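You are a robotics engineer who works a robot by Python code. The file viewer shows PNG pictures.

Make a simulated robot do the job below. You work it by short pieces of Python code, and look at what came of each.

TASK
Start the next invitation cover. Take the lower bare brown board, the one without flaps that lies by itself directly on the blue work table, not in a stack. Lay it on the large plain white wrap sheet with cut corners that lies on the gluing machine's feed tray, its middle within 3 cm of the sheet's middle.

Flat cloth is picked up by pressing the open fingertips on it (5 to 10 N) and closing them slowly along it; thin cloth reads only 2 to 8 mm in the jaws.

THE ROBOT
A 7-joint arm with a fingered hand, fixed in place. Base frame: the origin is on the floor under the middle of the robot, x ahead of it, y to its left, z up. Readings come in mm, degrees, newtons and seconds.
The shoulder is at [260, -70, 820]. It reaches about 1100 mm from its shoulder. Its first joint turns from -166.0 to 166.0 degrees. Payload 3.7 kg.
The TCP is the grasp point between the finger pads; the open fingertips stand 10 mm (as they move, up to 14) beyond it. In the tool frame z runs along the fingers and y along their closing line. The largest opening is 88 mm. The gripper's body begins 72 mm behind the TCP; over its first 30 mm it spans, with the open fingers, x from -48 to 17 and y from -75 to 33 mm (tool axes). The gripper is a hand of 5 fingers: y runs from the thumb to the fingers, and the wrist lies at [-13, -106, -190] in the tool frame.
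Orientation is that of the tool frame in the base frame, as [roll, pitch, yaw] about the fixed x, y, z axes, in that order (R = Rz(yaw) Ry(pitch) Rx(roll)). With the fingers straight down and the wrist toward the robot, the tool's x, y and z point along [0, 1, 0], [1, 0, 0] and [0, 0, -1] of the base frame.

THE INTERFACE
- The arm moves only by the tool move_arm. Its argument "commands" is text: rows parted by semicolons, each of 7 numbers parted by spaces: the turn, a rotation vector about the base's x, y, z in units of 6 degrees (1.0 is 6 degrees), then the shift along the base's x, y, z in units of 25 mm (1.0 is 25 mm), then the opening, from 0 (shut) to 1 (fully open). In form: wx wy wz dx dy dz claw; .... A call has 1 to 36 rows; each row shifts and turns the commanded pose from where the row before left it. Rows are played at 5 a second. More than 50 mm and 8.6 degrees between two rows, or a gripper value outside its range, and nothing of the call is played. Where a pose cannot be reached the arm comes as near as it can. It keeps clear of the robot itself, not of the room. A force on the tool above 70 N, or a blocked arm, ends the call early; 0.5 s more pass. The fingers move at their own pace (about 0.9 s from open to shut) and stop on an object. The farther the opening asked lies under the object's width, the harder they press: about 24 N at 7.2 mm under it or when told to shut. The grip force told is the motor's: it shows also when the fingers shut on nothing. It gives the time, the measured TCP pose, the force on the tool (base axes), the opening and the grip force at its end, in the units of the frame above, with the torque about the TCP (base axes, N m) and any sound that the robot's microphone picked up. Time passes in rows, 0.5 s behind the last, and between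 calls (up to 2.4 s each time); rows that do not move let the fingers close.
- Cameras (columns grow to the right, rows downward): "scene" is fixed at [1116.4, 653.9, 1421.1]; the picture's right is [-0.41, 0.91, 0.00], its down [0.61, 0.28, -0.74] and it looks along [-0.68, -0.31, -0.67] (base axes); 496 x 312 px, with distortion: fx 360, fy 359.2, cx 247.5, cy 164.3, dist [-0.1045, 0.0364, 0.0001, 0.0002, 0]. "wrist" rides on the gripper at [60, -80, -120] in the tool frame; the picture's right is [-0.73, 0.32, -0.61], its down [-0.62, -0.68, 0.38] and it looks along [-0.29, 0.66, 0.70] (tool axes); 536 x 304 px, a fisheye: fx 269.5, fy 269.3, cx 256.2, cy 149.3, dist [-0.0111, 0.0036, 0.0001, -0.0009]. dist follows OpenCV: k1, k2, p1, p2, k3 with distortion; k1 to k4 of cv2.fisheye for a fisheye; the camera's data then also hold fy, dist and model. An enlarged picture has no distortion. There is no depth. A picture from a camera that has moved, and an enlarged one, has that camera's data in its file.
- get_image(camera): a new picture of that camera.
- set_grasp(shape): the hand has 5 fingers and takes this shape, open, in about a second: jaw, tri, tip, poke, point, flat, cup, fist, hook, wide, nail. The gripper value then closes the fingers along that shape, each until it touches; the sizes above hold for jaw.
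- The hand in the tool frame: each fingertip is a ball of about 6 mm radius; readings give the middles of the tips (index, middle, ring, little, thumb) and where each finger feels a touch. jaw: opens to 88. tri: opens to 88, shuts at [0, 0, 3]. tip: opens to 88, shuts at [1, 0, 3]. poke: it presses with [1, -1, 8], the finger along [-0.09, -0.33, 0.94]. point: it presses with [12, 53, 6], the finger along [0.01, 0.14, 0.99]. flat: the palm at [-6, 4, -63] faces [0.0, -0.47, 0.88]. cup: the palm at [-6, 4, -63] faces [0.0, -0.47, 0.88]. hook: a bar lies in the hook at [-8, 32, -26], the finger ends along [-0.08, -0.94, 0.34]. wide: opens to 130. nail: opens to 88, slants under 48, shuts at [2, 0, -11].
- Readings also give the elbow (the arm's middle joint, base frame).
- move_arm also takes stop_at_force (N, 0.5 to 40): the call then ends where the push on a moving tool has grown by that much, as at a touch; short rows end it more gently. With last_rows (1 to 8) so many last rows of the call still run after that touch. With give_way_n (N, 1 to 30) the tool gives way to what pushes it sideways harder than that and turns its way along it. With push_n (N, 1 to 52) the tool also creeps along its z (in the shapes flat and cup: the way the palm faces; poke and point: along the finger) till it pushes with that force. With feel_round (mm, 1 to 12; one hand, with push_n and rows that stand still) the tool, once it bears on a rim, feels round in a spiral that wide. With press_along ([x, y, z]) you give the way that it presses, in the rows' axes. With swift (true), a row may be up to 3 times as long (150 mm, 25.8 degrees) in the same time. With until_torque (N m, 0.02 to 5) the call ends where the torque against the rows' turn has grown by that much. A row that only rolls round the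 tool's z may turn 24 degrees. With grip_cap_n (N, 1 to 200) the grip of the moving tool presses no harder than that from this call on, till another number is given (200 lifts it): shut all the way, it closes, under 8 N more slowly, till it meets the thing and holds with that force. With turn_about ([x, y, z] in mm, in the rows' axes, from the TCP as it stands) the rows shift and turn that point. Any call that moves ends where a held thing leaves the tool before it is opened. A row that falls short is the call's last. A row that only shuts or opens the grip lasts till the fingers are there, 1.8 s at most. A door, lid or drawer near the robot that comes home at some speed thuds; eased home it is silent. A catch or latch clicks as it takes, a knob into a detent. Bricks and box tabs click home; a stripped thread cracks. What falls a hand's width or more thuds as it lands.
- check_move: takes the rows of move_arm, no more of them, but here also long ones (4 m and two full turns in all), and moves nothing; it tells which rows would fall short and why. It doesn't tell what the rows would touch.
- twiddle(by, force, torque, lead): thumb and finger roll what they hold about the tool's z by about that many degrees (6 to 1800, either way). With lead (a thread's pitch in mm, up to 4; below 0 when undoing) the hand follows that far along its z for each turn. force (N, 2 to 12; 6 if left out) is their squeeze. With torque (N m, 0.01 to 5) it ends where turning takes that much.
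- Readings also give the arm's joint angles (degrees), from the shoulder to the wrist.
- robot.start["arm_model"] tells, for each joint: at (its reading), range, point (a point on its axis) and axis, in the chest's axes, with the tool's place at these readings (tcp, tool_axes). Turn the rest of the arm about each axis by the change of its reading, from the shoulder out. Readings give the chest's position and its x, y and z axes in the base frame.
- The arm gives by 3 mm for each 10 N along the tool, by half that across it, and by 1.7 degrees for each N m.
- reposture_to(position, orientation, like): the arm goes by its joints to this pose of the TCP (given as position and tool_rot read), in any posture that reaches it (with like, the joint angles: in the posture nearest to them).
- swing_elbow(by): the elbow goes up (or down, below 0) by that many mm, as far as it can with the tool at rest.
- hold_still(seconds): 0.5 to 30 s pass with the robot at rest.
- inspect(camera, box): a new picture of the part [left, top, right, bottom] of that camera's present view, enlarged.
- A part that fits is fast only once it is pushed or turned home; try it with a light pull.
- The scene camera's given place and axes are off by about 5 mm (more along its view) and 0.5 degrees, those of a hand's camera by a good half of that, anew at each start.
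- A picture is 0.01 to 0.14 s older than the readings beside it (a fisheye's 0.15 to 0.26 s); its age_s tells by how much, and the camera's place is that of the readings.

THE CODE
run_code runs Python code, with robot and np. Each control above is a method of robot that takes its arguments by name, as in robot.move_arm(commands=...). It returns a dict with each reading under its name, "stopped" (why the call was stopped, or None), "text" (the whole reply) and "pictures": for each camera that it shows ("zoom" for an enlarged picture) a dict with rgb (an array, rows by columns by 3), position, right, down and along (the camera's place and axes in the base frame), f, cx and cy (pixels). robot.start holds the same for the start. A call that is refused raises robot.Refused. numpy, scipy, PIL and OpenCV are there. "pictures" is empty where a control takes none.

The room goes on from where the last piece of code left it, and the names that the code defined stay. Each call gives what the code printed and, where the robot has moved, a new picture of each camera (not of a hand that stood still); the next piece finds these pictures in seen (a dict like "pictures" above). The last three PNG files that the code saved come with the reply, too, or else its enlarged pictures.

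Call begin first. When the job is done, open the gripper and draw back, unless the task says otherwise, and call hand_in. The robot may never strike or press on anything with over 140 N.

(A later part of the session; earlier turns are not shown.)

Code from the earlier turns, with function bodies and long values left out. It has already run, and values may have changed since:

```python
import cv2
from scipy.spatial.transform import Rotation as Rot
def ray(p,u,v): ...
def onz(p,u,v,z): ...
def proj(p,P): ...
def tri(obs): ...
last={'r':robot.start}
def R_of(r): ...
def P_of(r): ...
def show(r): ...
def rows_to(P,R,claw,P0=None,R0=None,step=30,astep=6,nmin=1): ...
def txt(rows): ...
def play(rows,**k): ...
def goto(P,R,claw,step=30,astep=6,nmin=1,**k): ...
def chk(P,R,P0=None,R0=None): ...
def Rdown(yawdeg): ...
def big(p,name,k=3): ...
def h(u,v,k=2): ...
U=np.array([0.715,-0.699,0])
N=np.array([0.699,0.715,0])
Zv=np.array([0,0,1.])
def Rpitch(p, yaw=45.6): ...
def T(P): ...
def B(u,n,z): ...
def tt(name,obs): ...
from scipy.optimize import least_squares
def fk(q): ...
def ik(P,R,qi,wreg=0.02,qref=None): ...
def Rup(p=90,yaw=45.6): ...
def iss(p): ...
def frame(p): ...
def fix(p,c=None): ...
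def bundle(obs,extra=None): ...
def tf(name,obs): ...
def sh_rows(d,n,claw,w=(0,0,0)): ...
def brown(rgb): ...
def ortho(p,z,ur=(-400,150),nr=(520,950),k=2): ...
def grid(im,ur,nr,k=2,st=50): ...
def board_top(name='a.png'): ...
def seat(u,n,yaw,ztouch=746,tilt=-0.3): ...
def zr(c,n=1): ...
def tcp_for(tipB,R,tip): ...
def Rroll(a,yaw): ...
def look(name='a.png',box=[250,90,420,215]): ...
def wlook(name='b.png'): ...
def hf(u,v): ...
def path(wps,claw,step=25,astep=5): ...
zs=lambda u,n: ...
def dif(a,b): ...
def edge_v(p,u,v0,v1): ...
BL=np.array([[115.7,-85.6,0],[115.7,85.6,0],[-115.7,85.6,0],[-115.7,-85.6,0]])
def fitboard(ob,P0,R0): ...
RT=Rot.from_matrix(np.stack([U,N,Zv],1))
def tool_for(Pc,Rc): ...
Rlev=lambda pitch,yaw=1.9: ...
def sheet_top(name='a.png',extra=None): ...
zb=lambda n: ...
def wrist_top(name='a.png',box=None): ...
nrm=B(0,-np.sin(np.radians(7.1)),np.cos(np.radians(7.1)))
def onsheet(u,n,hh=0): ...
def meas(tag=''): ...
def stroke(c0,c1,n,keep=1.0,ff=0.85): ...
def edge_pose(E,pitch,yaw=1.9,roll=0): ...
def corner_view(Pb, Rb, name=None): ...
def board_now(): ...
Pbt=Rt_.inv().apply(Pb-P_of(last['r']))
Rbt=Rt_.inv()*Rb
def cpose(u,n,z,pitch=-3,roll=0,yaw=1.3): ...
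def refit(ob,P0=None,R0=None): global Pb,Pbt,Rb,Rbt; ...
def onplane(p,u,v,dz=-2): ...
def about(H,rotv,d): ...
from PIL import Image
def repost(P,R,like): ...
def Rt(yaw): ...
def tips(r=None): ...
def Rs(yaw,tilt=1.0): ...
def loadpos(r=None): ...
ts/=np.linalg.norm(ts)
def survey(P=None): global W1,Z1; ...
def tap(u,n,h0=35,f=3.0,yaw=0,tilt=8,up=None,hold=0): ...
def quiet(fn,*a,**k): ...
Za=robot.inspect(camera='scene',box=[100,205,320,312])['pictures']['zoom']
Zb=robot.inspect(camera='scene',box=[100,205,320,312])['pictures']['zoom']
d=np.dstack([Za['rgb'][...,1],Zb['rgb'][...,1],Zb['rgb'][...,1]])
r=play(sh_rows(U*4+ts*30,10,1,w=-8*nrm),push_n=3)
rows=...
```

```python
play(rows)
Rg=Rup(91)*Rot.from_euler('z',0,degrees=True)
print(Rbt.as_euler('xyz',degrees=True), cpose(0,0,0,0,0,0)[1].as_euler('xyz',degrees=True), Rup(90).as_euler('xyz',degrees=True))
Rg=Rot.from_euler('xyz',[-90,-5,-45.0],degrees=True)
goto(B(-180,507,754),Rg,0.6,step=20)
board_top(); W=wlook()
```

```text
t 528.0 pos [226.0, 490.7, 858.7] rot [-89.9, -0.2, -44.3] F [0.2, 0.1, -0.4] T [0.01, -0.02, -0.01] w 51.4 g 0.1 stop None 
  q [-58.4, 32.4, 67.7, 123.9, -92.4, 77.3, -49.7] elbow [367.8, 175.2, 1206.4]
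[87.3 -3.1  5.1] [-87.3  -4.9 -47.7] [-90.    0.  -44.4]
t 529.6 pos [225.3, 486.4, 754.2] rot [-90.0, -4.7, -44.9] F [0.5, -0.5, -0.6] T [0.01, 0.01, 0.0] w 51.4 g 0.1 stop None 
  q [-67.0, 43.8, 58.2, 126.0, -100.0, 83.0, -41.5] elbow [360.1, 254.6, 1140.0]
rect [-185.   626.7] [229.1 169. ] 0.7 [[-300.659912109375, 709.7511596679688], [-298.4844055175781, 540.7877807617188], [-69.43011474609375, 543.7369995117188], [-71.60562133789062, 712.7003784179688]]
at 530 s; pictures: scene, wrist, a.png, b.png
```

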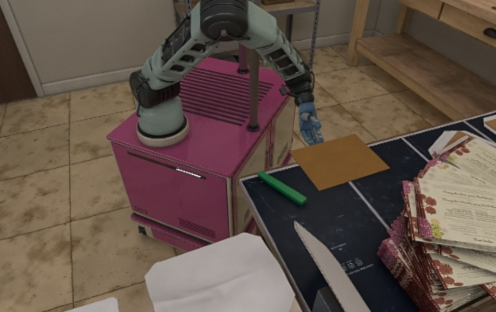

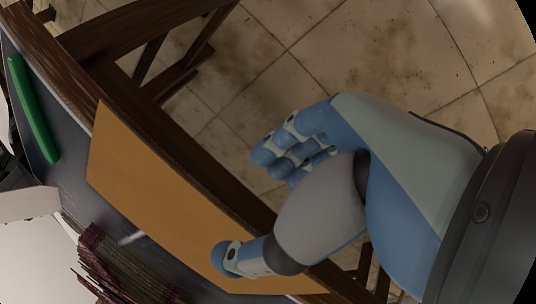

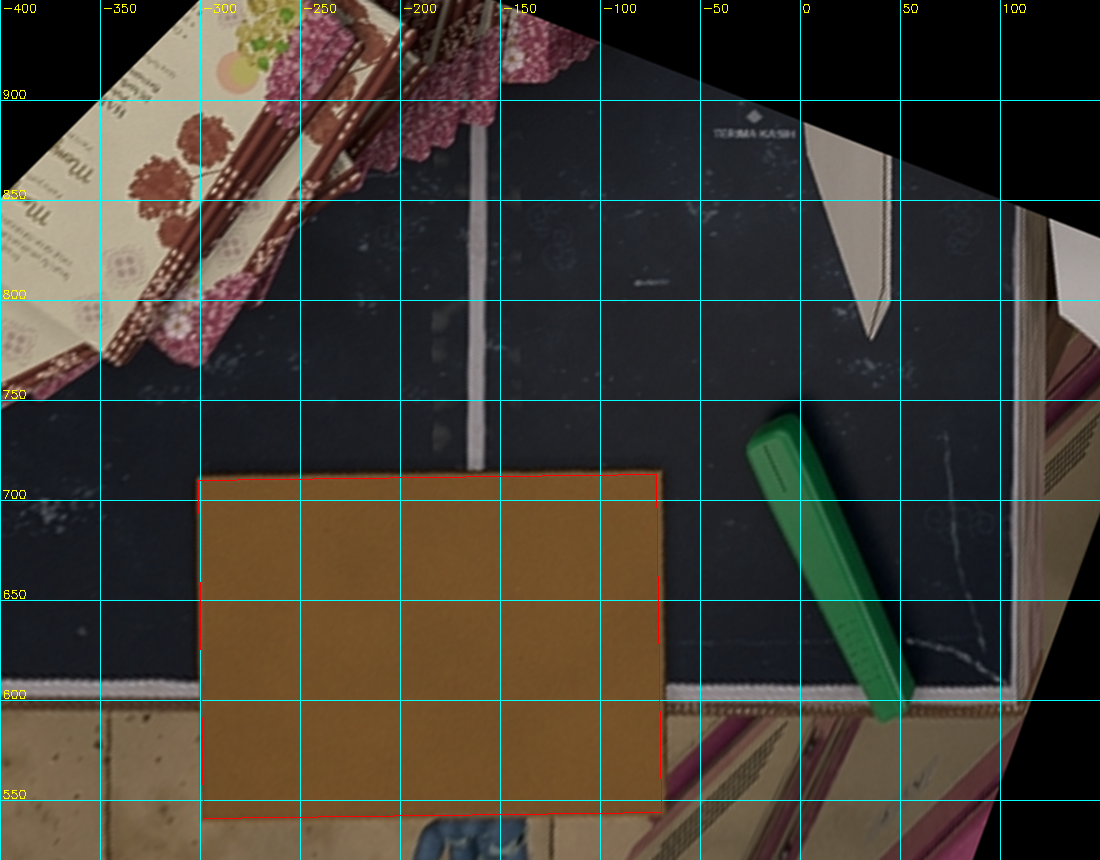

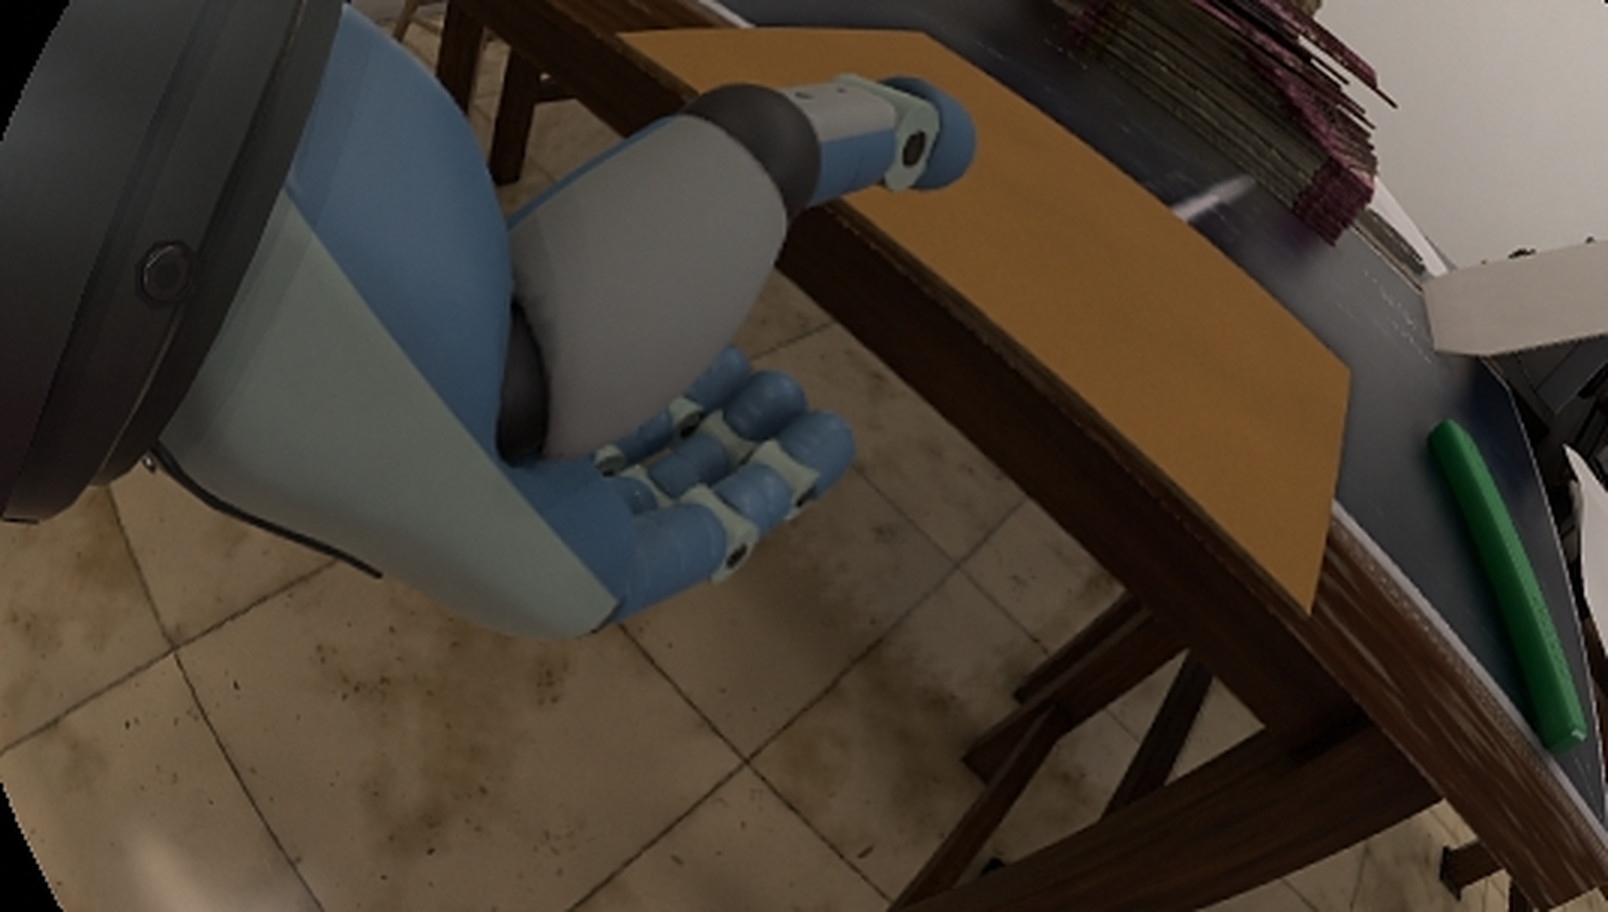

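```python
goto(B(-181,556,753.5),Rg,0.6,step=10)
rows=[]
for c in [0.5,0.4,0.3,0.22,0.15,0.1,0.05,0]: rows+=zr(c,1)
play(rows); print(last['r']['fingertips'],last['r'].get('touch'),T(P_of(last['r'])))
play(sh_rows([0,0,45],9,0))
Z=look('a.png',[250,70,440,230]); W=wlook()
```

```text
t 531.3 pos [259.2, 524.4, 754.6] rot [-90.0, -5.2, -45.2] F [-0.7, 0.3, -0.3] T [0.01, -0.02, 0.01] w 51.4 g 0.0 stop None 
  q [-64.2, 44.4, 56.0, 122.2, -102.7, 79.7, -46.5] elbow [376.9, 252.4, 1137.7]
t 535.0 pos [259.9, 525.8, 754.5] rot [-90.1, -5.2, -45.0] F [-1.1, -0.5, 0.9] T [-0.05, -0.01, -0.01] w 5.2 g 24.3 stop None 
  q [-64.2, 44.4, 56.0, 122.1, -102.6, 79.6, -46.6] elbow [376.9, 252.4, 1137.7]
[[5.0, 6.9, 2.8], [-8.6, 7.4, 2.2], [-22.6, 5.2, -0.6], [-35.6, 5.8, -9.7], [0.9, -2.0, 0.0]] [[4.6, 3.9, 1.9], [-9.0, 2.7, 0.6], [-23.0, 1.3, 0.4], None, [1.1, 1.6, -0.3]] [-181.7  557.6  754.5]
t 537.1 pos [260.4, 527.4, 798.9] rot [-90.1, -5.2, -45.3] F [-0.1, -0.6, -0.3] T [-0.04, 0.03, -0.03] w 3.5 g 24.0 stop None 
  q [-61.6, 40.0, 59.5, 121.2, -98.5, 78.6, -51.2] elbow [377.8, 225.8, 1162.0]
at 537 s; pictures: scene, wrist, a.png, b.png
```

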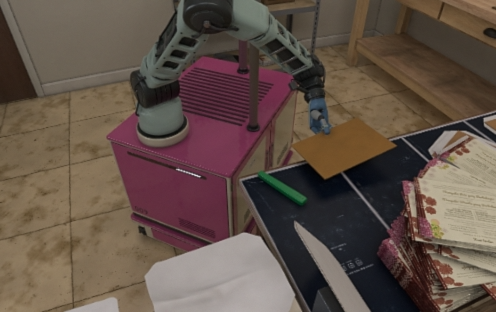

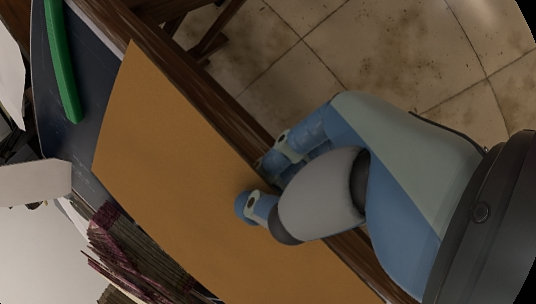

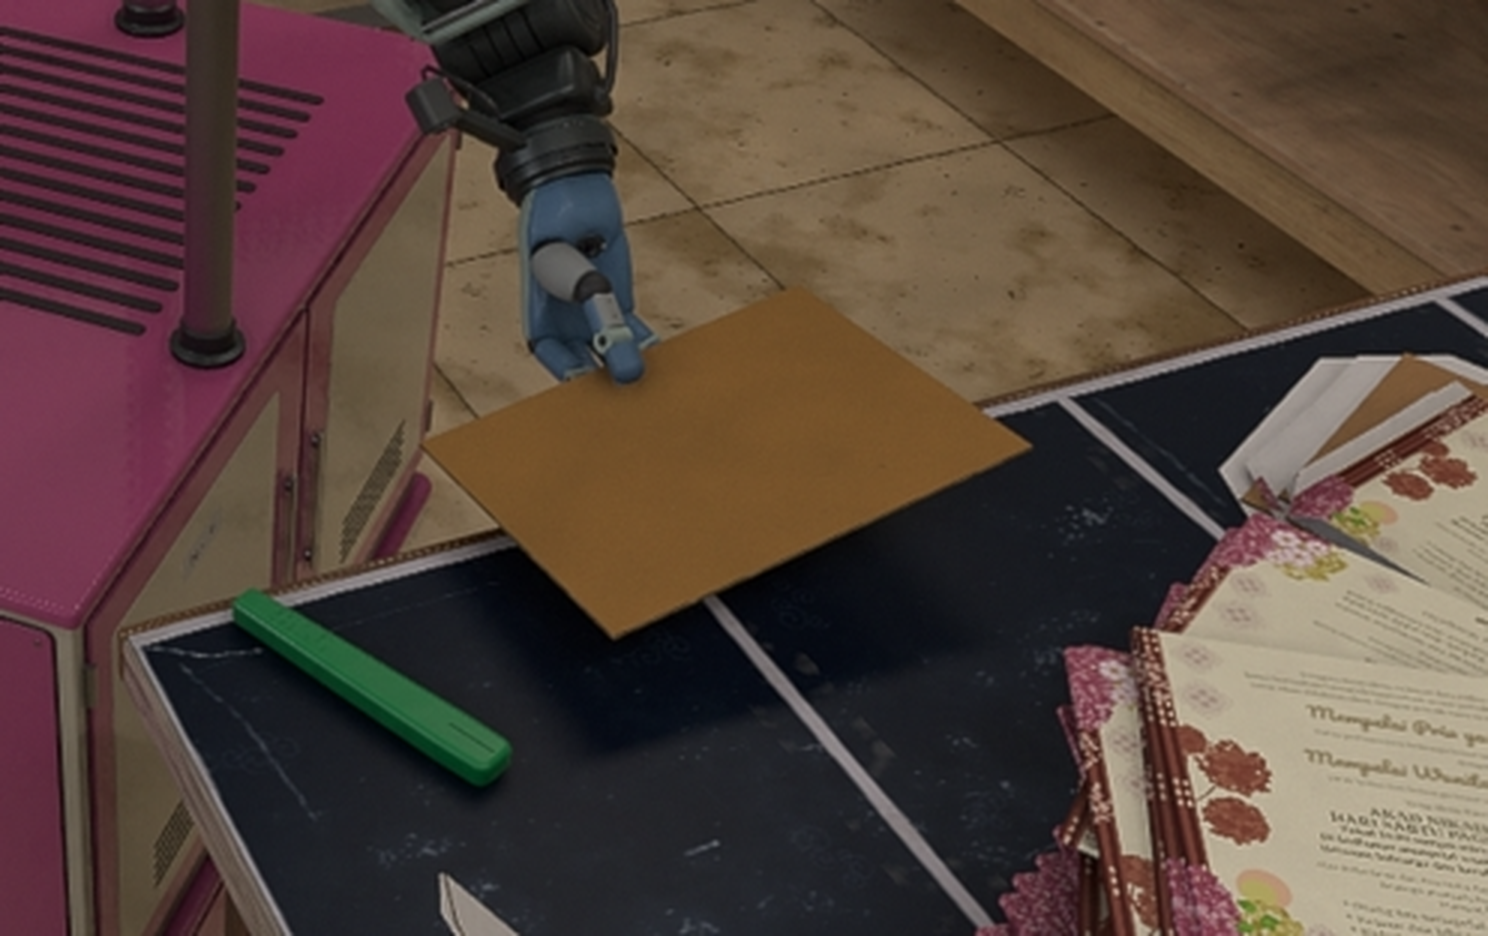

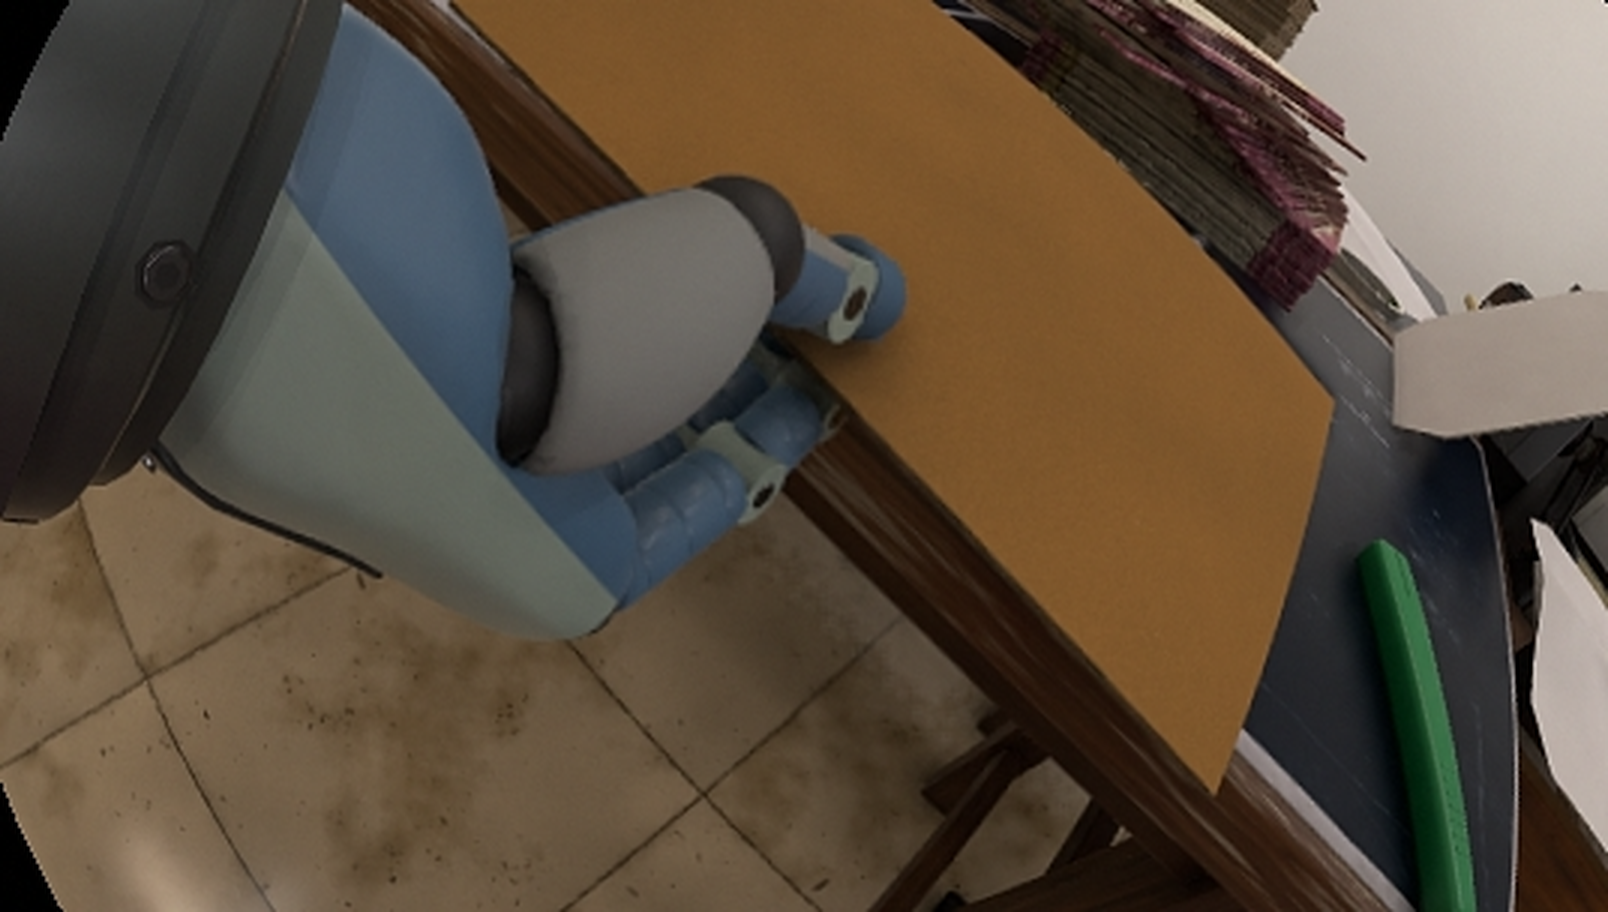

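```python
from scipy import ndimage as ndi
ob=[(Z,0,*h(423,443,3)),(Z,1,*h(614,638,3)),(Z,2,*h(1032,446,3)),(Z,3,*h(793,288,3)),(W,0,*hf(1214,795)),(W,1,*hf(1334,402))]
refit(ob); print(Rbt.as_euler('xyz',degrees=True))
def bscore(im):
    f=im.astype(np.float32)+3; r_,g_,b_=f[...,0],f[...,1],f[...,2]
    s=r_+g_+b_; ch=np.dstack([r_/s,g_/s])
    d=np.hypot(ch[...,0]-0.50,ch[...,1]-0.335)
    return (d<0.035)&(r_>75)
Image.fromarray(np.hstack([bscore(Z['rgb'])[:304],bscore(W['rgb'])]).astype(np.uint8)*255).save('c.png')
for p,(x,y) in ((Z,(240,160)),(W,(150,150))):
    v=p['rgb'][y-3:y+3,x-3:x+3].reshape(-1,3).mean(0)+3; print(v,v/v.sum())
```

```text
centre [-187.1  629.1  804.3] tilt(about u,about n,yaw) [5.2 7.1 4. ] res 1.11
[array([-67.6, 551.9, 782.4]), array([-77.5, 722.1, 797.7]), array([-306.6,  706.2,  826.2]), array([-296.7,  536. ,  810.9])]
in tool [-5.3 -6.  69.9]
[94.7 -4.9 12.3]
[120.3  85.   44.9] [0.5 0.3 0.2]
[127.7  88.5  46. ] [0.5 0.3 0.2]
at 537 s; pictures: c.png
```

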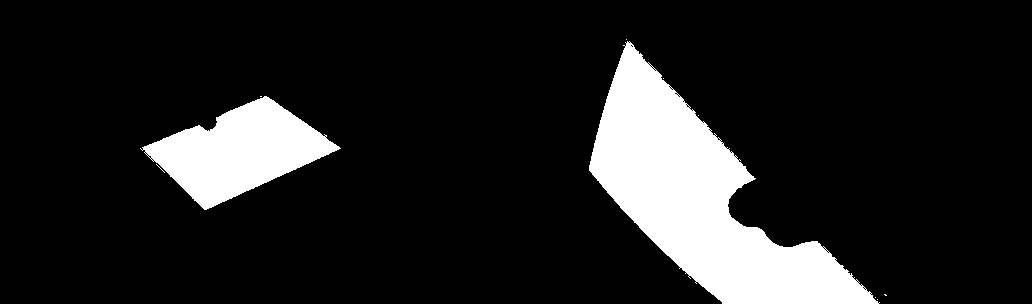

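```python
def sdf(im):
    m=bscore(im); m=ndi.binary_opening(ndi.binary_closing(np.pad(m,4,'edge'),iterations=1),iterations=1)[4:-4,4:-4]
    lab,n=ndi.label(m); i=1+np.argmax(ndi.sum(m,lab,range(1,n+1))); m=ndi.binary_fill_holes(lab==i)
    return ndi.distance_transform_edt(~m)-ndi.distance_transform_edt(m)+np.where(m,0.5,-0.5)
EP=np.concatenate([BL[i]+np.linspace(0.02,0.98,30)[:,None]*(BL[(i+1)%4]-BL[i]) for i in range(4)])
def autofit(pics,P0,R0,verbose=True):
    S=[(fix(p),sdf(p['rgb'])) for p in pics]
    def f(x):
        Pw=Rot.from_rotvec(x[3:],degrees=True).apply(R0.apply(EP))+x[:3]; out=[]
        for p,s in S:
            px=proj(p,Pw); H,Wd=s.shape
            ins=(px[:,0]>1)&(px[:,0]<Wd-2)&(px[:,1]>1)&(px[:,1]<H-2)
            v=ndi.map_coordinates(s,[px[:,1],px[:,0]],order=1,mode='nearest'); out.append(np.where(ins,v,0))
        return np.concatenate(out)
    x=np.r_[P0,0,0,0]
    for fs in (6,2,0.7): x=least_squares(f,x,loss='cauchy',f_scale=fs,diff_step=None,x_scale=[1,1,1,.5,.5,.5]).x
    Rb=Rot.from_rotvec(x[3:],degrees=True)*R0; res=np.abs(f(x))
    if verbose:
        C=np.array([T(c) for c in Rb.apply(BL)+x[:3]])
        print('    board',T(x[:3]),(RT.inv()*Rb).as_euler('xyz',degrees=True).round(1),'inl',round((res<1.2).mean(),2),'near mid',C[[0,3]].mean(0).round(1),'far mid',C[[1,2]].mean(0).round(1),'z',C[:,2].round())
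    return x[:3],Rb
def setheld(Pb_,Rb_):
    global Pbt,Rbt
    Rt_=R_of(last['r']); Pbt=Rt_.inv().apply(Pb_-P_of(last['r'])); Rbt=Rt_.inv()*Rb_; print('    in tool',Pbt,Rbt.as_euler('xyz',degrees=True))
cur=autofit([Z,W],*board_now())
print(last['r']['fingertips'])
```

```text
board [-188.   629.3  804.5] [4.6 7.3 3.7] inl 0.73 near mid [-183.4  544.1  797.7] far mid [-192.5  714.5  811.3] z [783. 797. 826. 812.]
[[4.0, 8.7, 2.4], [-8.5, 6.6, 1.9], [-22.8, 3.3, 0.0], [-36.4, 5.5, -10.0], [0.9, -0.6, -0.2]]
at 537 s; pictures: none, as the robot has not moved
```

```python
def far_pose(u,n,z,pitch,roll=0,yaw=0):
    Rc=RT*Rot.from_euler('xyz',[pitch,roll,yaw],degrees=True); Pc=B(u,n,z)-Rc.apply([0,85.6,0]); return tool_for(Pc,Rc)
def tiploc(c): return np.array([-2,6+43*c,3.0])
def tip_now():
    r=last['r']; ft=np.array(r['fingertips']); return P_of(r)+R_of(r).apply(ft[:2].mean(0))
def bl(box=[250,70,440,230],save=True):
    global cur,Z,W
    Z=robot.inspect(camera='scene',box=box)['pictures']['zoom']; W=robot.get_image(camera='wrist')['pictures']['wrist']
    cur=autofit([Z,W],*cur); print('    tip',T(tip_now()),'w',last['r']['width'])
    return np.hstack([cv2.resize(Z['rgb'],(744,468),interpolation=cv2.INTER_CUBIC),cv2.resize(W['rgb'][::-1,::-1],(825,468),interpolation=cv2.INTER_CUBIC)])
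play(path([far_pose(-185,727,770,-13)],0,step=8,astep=2)); cur=board_now(); im0=bl(); setheld(*cur)
play(path([far_pose(-185,727,753.5,-13)],0,step=3,astep=1)); cur=board_now(); im1=bl()
rows=[]
for c in [0.04,0.08,0.13,0.2]: rows+=zr(c,1)
play(rows); im2=bl()
Image.fromarray(np.vstack([im1,im2])).save('a.png')
```

```text
t 539.5 pos [269.6, 538.2, 806.7] rot [-108.0, -13.2, -44.9] F [-0.1, 0.1, -0.5] T [0.0, 0.07, -0.01] w 3.5 g 24.4 stop None 
  q [-57.0, 42.1, 64.9, 110.8, -79.2, 78.6, -73.1] elbow [401.7, 223.9, 1156.4]
    board [-184.8  644.1  790.4] [-14.1  -1.5  -0.3] inl 0.68 near mid [-185.8  561.1  811.3] far mid [-183.8  727.1  769.5] z [814. 773. 766. 808.]
    tip [-183.9  573.2  798.8] w 3.5
    in tool [-5.7 -7.2 72.1] [93.5 -3.8 11.1]
t 541.2 pos [270.1, 536.1, 786.7] rot [-106.9, -11.9, -45.2] F [0.4, 0.8, 0.1] T [-0.01, 0.02, 0.01] w 3.5 g 23.8 stop None 
  q [-57.8, 43.0, 63.3, 112.7, -82.1, 76.9, -69.2] elbow [403.1, 231.4, 1146.1]
    board [-185.1  642.8  771.5] [-13.   -0.1  -0.4] inl 0.69 near mid [-185.7  559.4  790.7] far mid [-184.5  726.2  752.2] z [791. 752. 752. 791.]
    tip [-182.2  572.2  778.9] w 3.5
t 543.1 pos [270.1, 536.2, 787.0] rot [-106.8, -11.8, -45.4] F [-0.4, -0.5, 0.0] T [-0.02, -0.03, 0.0] w 16.7 g 0.0 stop None 
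  q [-57.8, 43.0, 63.3, 112.7, -82.1, 77.0, -69.2] elbow [406.2, 230.0, 1150.1]
    board [-183.9  642.3  768.8] [-10.9   0.1   0.2] inl 0.67 near mid [-183.6  558.2  785.1] far mid [-184.1  726.3  752.5] z [785. 752. 753. 785.]
    tip [-179.7  571.1  771.7] w 16.7
at 543 s; pictures: scene, wrist, a.png
```

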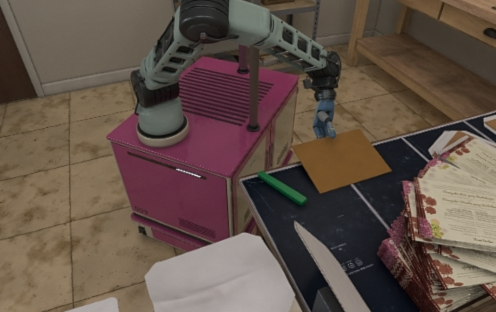

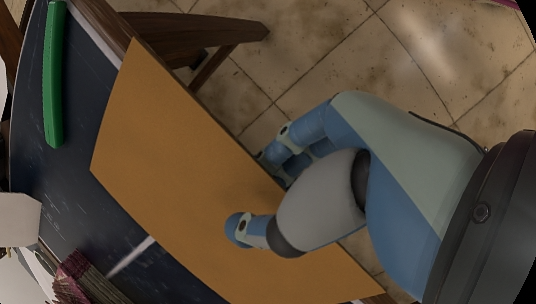

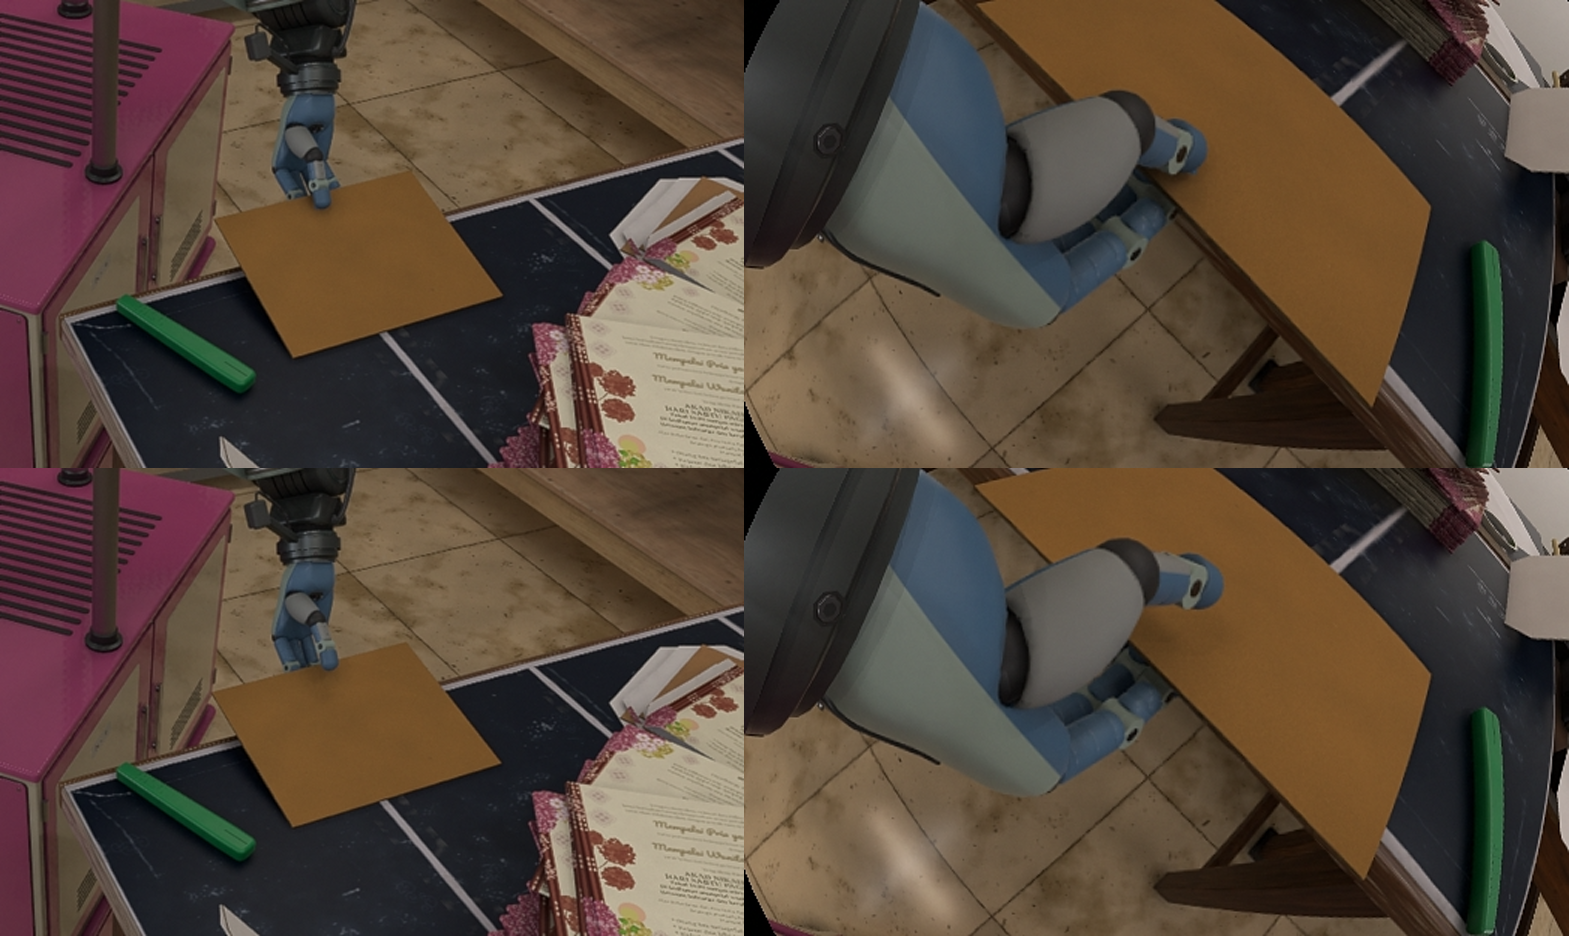

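```python
from scipy.spatial.transform import Slerp
def tip_rows(Ptip1,R1,c0,c1,n):
    P0=P_of(last['r']); R0=R_of(last['r']); t0=P0+R0.apply(tiploc(c0)); sl=Slerp([0,1],Rot.concatenate([R0,R1])); rows=[]; Pp,Rp=P0,R0
    for k in range(1,n+1):
        s=k/n; R=sl(s); c=c0+(c1-c0)*s; P=t0+(Ptip1-t0)*s-R.apply(tiploc(c))
        rows.append(list((R*Rp.inv()).as_rotvec(degrees=True)/6)+list((P-Pp)/25)+[c]); Pp,Rp=P,R
    return rows
def nomtip(c): return P_of(last['r'])+R_of(last['r']).apply(tiploc(c))
t0=T(nomtip(0.2)); print(t0)
rows=tip_rows(B(t0[0],t0[1]-3,766),Rup(57),0.2,0.6,9); print(robot.check_move(commands=txt(rows))['text'][:60])
play(rows); im1=bl()
rows=tip_rows(B(t0[0],t0[1]-6,763),Rup(40),0.6,1.0,9); c=robot.check_move(commands=txt(rows))['text']; print(c[:100])
if 'every row' in c: play(rows)
im2=bl(); Image.fromarray(np.vstack([im1,im2])).save('a.png')
```

```text
[-180.6  570.8  772.1]
every row is in reach
fingertips at the last pose, as now be
t 545.3 pos [278.6, 542.4, 795.1] rot [-122.9, 0.4, -44.2] F [-0.1, 1.1, -0.2] T [-0.02, 0.02, -0.01] w 51.2 g 0.1 stop None 
  q [-45.3, 45.2, 73.7, 110.1, -70.9, 67.0, -77.7] elbow [468.5, 202.0, 1140.5]
    board [-181.5  644.8  764.7] [-9.5  0.   0.4] inl 0.73 near mid [-181.   560.3  778.8] far mid [-182.1  729.2  750.6] z [779. 751. 751. 779.]
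    tip [-181.7  567.5  766.9] w 51.2
every row is in reach
fingertips at the last pose, as now bent (base frame): [[280.0, 534.0, 773.0],
t 547.4 pos [293.6, 553.1, 795.8] rot [-140.2, -0.1, -44.3] F [0.5, 0.7, -0.1] T [-0.01, 0.01, 0.01] w 81.9 g 0.1 stop None 
  q [-42.8, 52.2, 77.5, 99.8, -56.3, 74.2, -91.8] elbow [506.2, 218.1, 1100.2]
    board [-180.1  656.8  753.2] [ 1.  -1.   1.2] inl 0.77 near mid [-178.4  571.2  751.8] far mid [-181.9  742.3  754.7] z [754. 757. 753. 750.]
    tip [-178.5  565.2  762.2] w 81.9
at 548 s; pictures: scene, wrist, a.png
```

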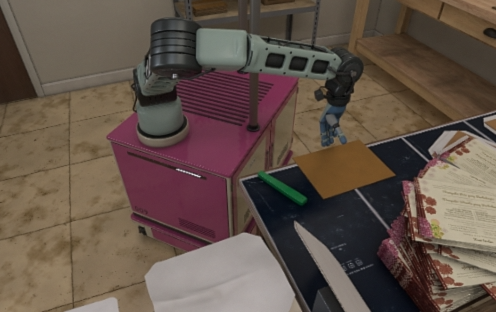

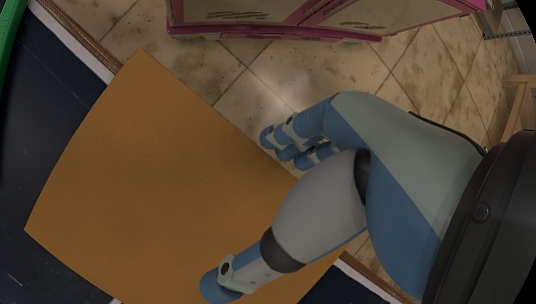

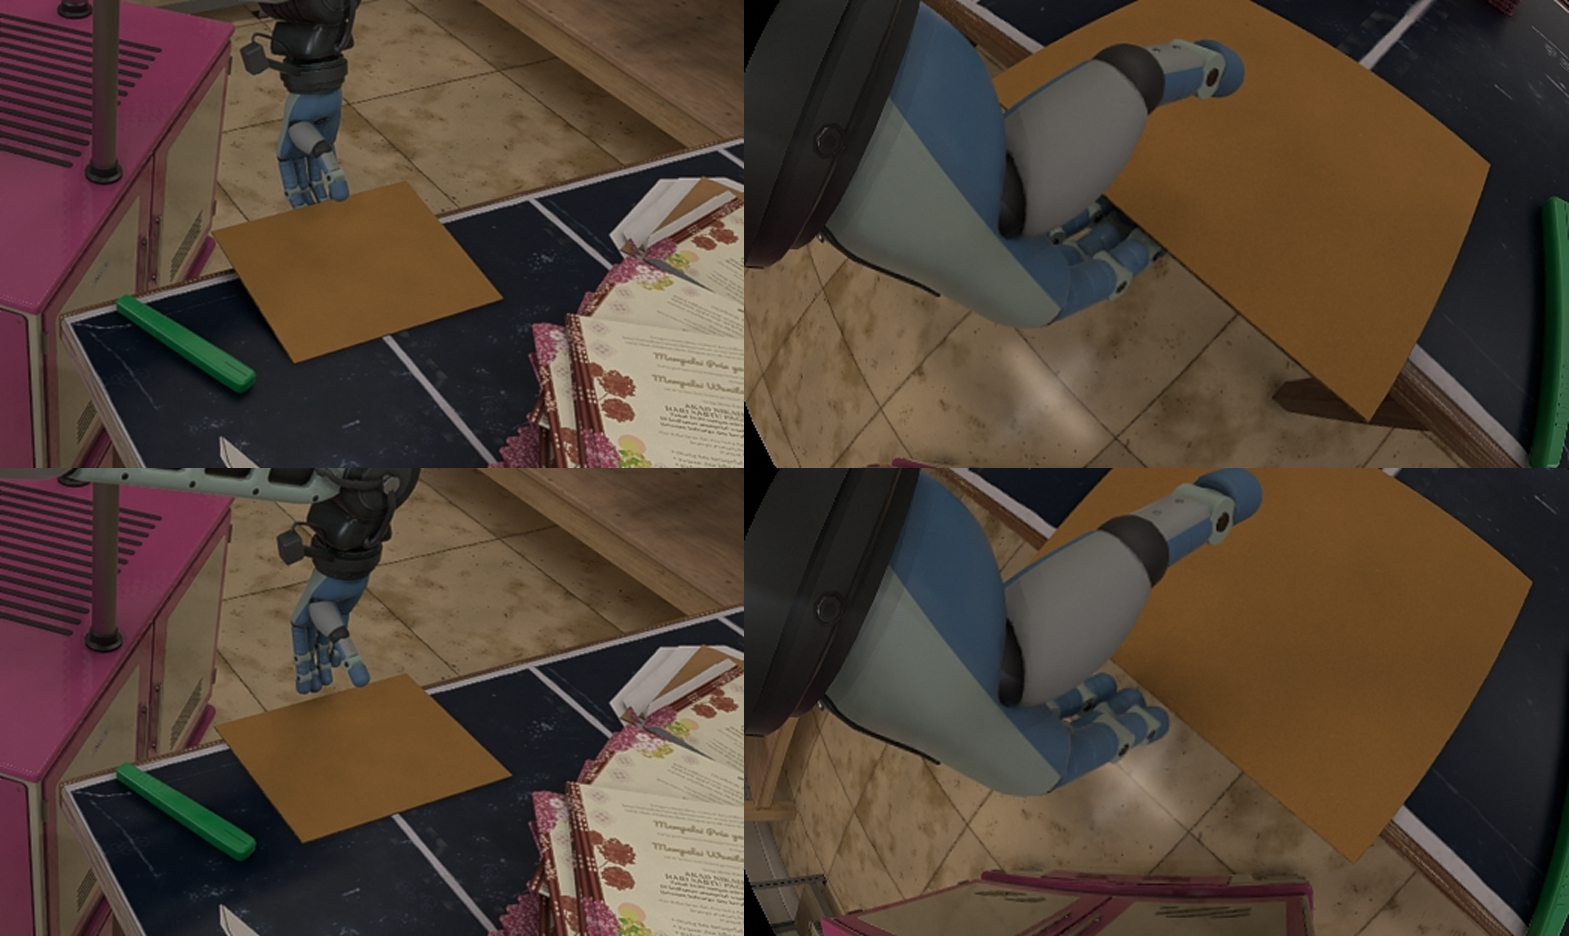

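```python
play(sh_rows(-N*30+Zv*10,4,1))
rows=path([(B(-178,530,765),Rup(70)),(B(-177,535,754),Rg)],1,step=12,astep=5); print(robot.check_move(commands=txt(rows))['text'][:80]); play(rows)
play(zr(0.6,2)); board_top()
im=bl(); Image.fromarray(im).save('b.png')
```

```text
t 551.6 pos [272.6, 533.2, 806.7] rot [-140.2, -0.1, -44.2] F [0.6, 0.4, 0.7] T [-0.04, 0.03, -0.06] w 81.9 g 0.0 stop None 
  q [-42.4, 50.5, 79.5, 102.8, -55.3, 74.0, -89.0] elbow [499.8, 206.2, 1110.9]
every row is in reach
fingertips at the last pose, as now bent (base frame): [[2
t 554.9 pos [246.4, 504.5, 753.2] rot [-89.9, -4.9, -45.4] F [0.2, 0.0, 0.8] T [-0.01, -0.03, 0.0] w 81.9 g 0.1 stop None 
  q [-66.6, 42.6, 54.8, 124.5, -101.1, 79.4, -43.2] elbow [363.4, 244.8, 1146.7]
t 556.5 pos [246.2, 504.4, 753.1] rot [-90.0, -4.9, -45.2] F [0.3, 0.1, -0.3] T [-0.02, -0.01, 0.02] w 53.1 g 0.1 stop None 
  q [-66.5, 42.6, 54.9, 124.5, -101.0, 79.3, -43.3] elbow [363.4, 244.8, 1146.7]
rect [-180.6  656. ] [228.7 169.5] 0.7 [[-296.02899169921875, 739.4093017578125], [-293.9864807128906, 569.879638671875], [-65.26666259765625, 572.63525390625], [-67.30917358398438, 742.1649169921875]]
    board [-181.2  659.2  753.6] [-0.8 -0.2  0.8] inl 0.72 near mid [-180.1  573.6  754.7] far mid [-182.4  744.8  752.4] z [755. 753. 752. 754.]
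    tip [-176.2  535.9  721.3] w 53.1
at 556 s; pictures: scene, wrist, a.png, b.png
```

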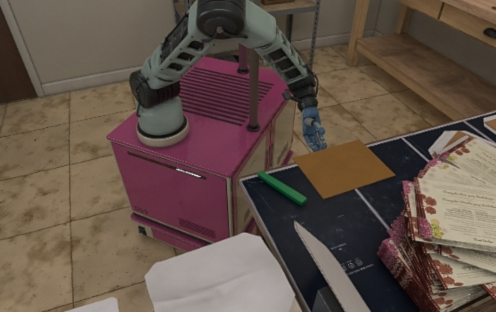

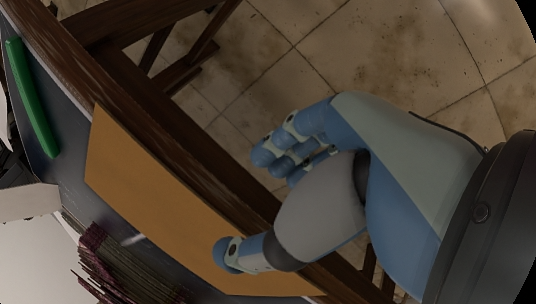

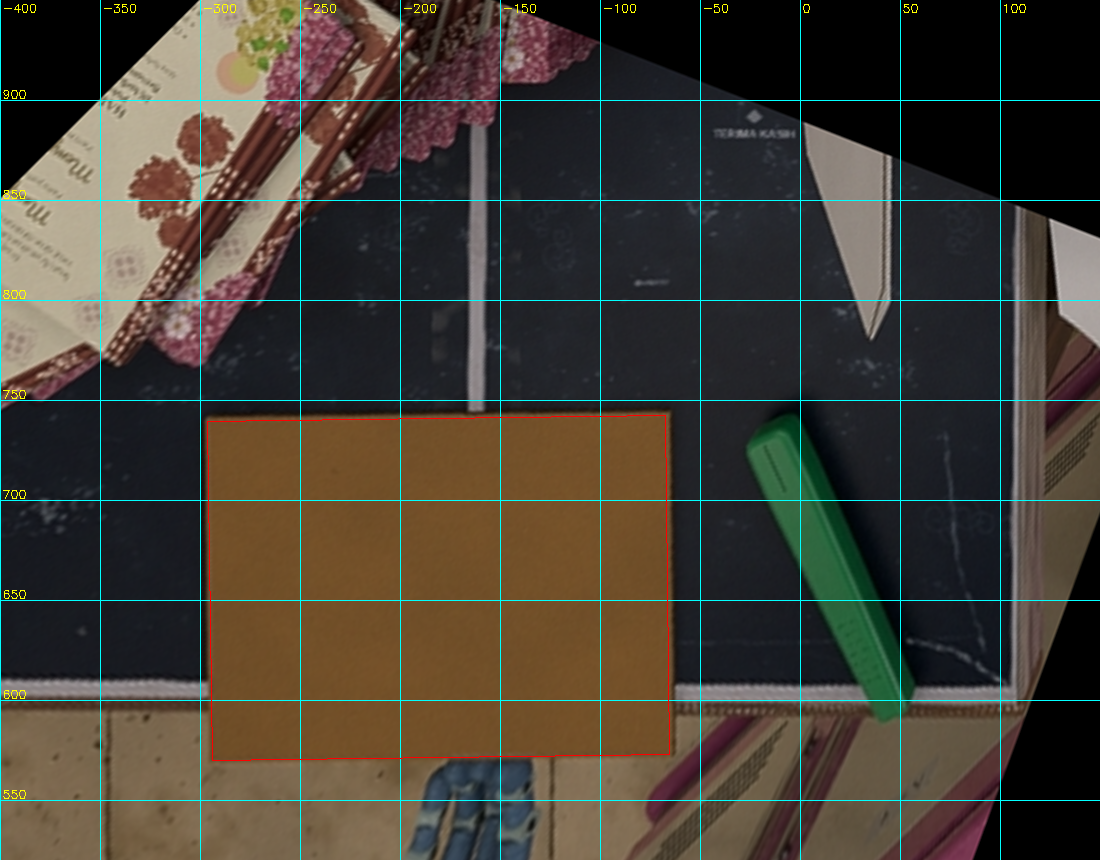

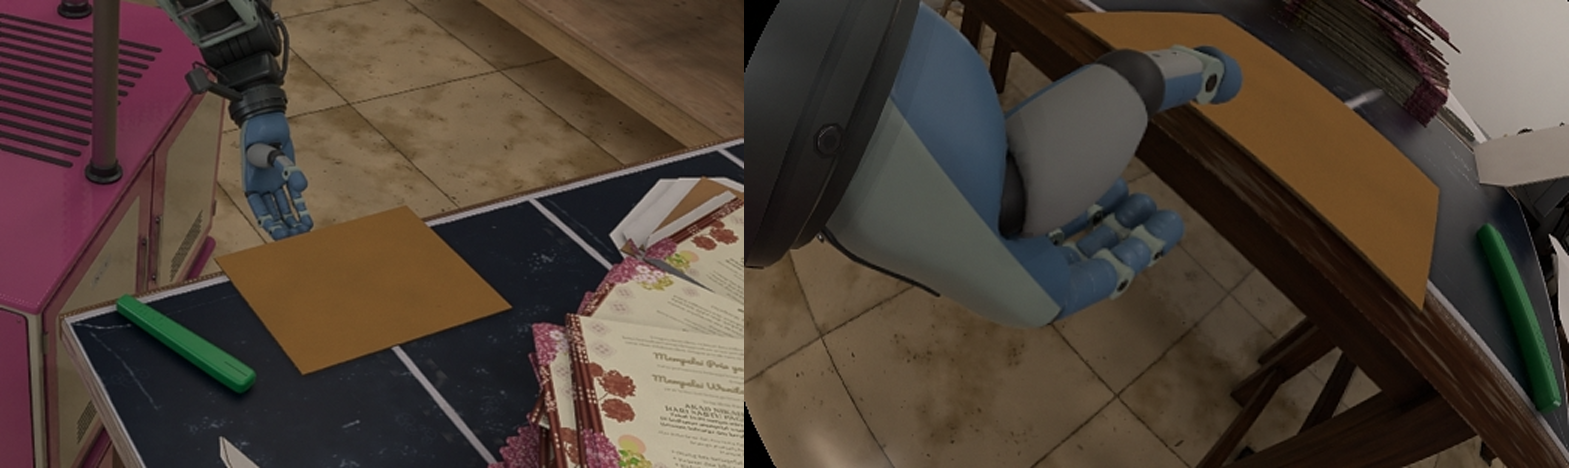

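```python
play(zr(0.35,2))
r=goto(B(-177,579,753.5),Rg,0.35,step=5,stop_at_force=2); print(T(P_of(r)))
rows=[]
for c in [0.3,0.22,0.15,0.1,0.05,0]: rows+=zr(c,1)
play(rows,grip_cap_n=8); print(last['r']['fingertips'],last['r'].get('touch'))
im1=bl()
play(sh_rows(-N*27,8,0)); im2=bl()
Image.fromarray(np.vstack([im1,im2])).save('a.png')
```

```text
t 557.9 pos [246.2, 504.4, 753.1] rot [-90.0, -4.9, -45.2] F [1.2, -0.4, -0.1] T [-0.03, 0.0, -0.05] w 29.8 g 0.0 stop None 
  q [-66.5, 42.6, 54.9, 124.5, -101.0, 79.3, -43.3] elbow [363.4, 244.8, 1146.7]
t 560.3 pos [278.2, 537.5, 752.6] rot [-90.0, -4.9, -45.3] F [-0.7, 0.4, 0.2] T [-0.03, 0.01, 0.01] w 30.1 g 0.1 stop None 
  q [-64.0, 43.2, 52.9, 121.1, -103.5, 76.1, -47.2] elbow [377.0, 244.5, 1143.5]
[-176.8  578.8  752.6]
t 563.6 pos [277.9, 537.7, 752.6] rot [-90.0, -4.9, -45.2] F [0.6, -0.4, -0.7] T [-0.02, -0.02, 0.01] w 0.1 g 8.3 stop None 
  q [-64.0, 43.3, 52.9, 121.1, -103.5, 76.1, -47.2] elbow [378.9, 248.6, 1142.9]
[[5.3, 5.5, 4.1], [-9.4, 5.1, 3.3], [-24.4, 2.3, 1.2], [-36.3, 2.4, -10.9], [-0.1, -5.9, 3.3]] [[5.8, 1.2, 4.0], [-9.2, -0.3, 3.3], [-23.4, -1.0, 1.0], None, [-0.1, 0.0, 3.1]]
    board [-181.5  660.9  754.7] [-1.4 -0.2  0.6] inl 0.68 near mid [-180.7  575.3  756.8] far mid [-182.4  746.4  752.5] z [757. 753. 752. 756.]
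    tip [-178.7  582.4  747.1] w 0.1
t 565.5 pos [259.2, 518.4, 753.6] rot [-90.0, -5.0, -45.1] F [-0.4, -1.5, 0.3] T [-0.02, -0.01, -0.01] w 0.1 g 7.4 stop None 
  q [-65.2, 42.9, 54.3, 123.1, -102.1, 78.2, -45.1] elbow [369.5, 249.5, 1143.9]
    board [-182.3  633.8  756.8] [-0.6  1.1  1.6] inl 0.68 near mid [-179.8  548.3  757.8] far mid [-184.8  719.4  755.9] z [756. 754. 758. 760.]
    tip [-178.6  555.6  748.1] w 0.1
at 566 s; pictures: scene, wrist, a.png
```

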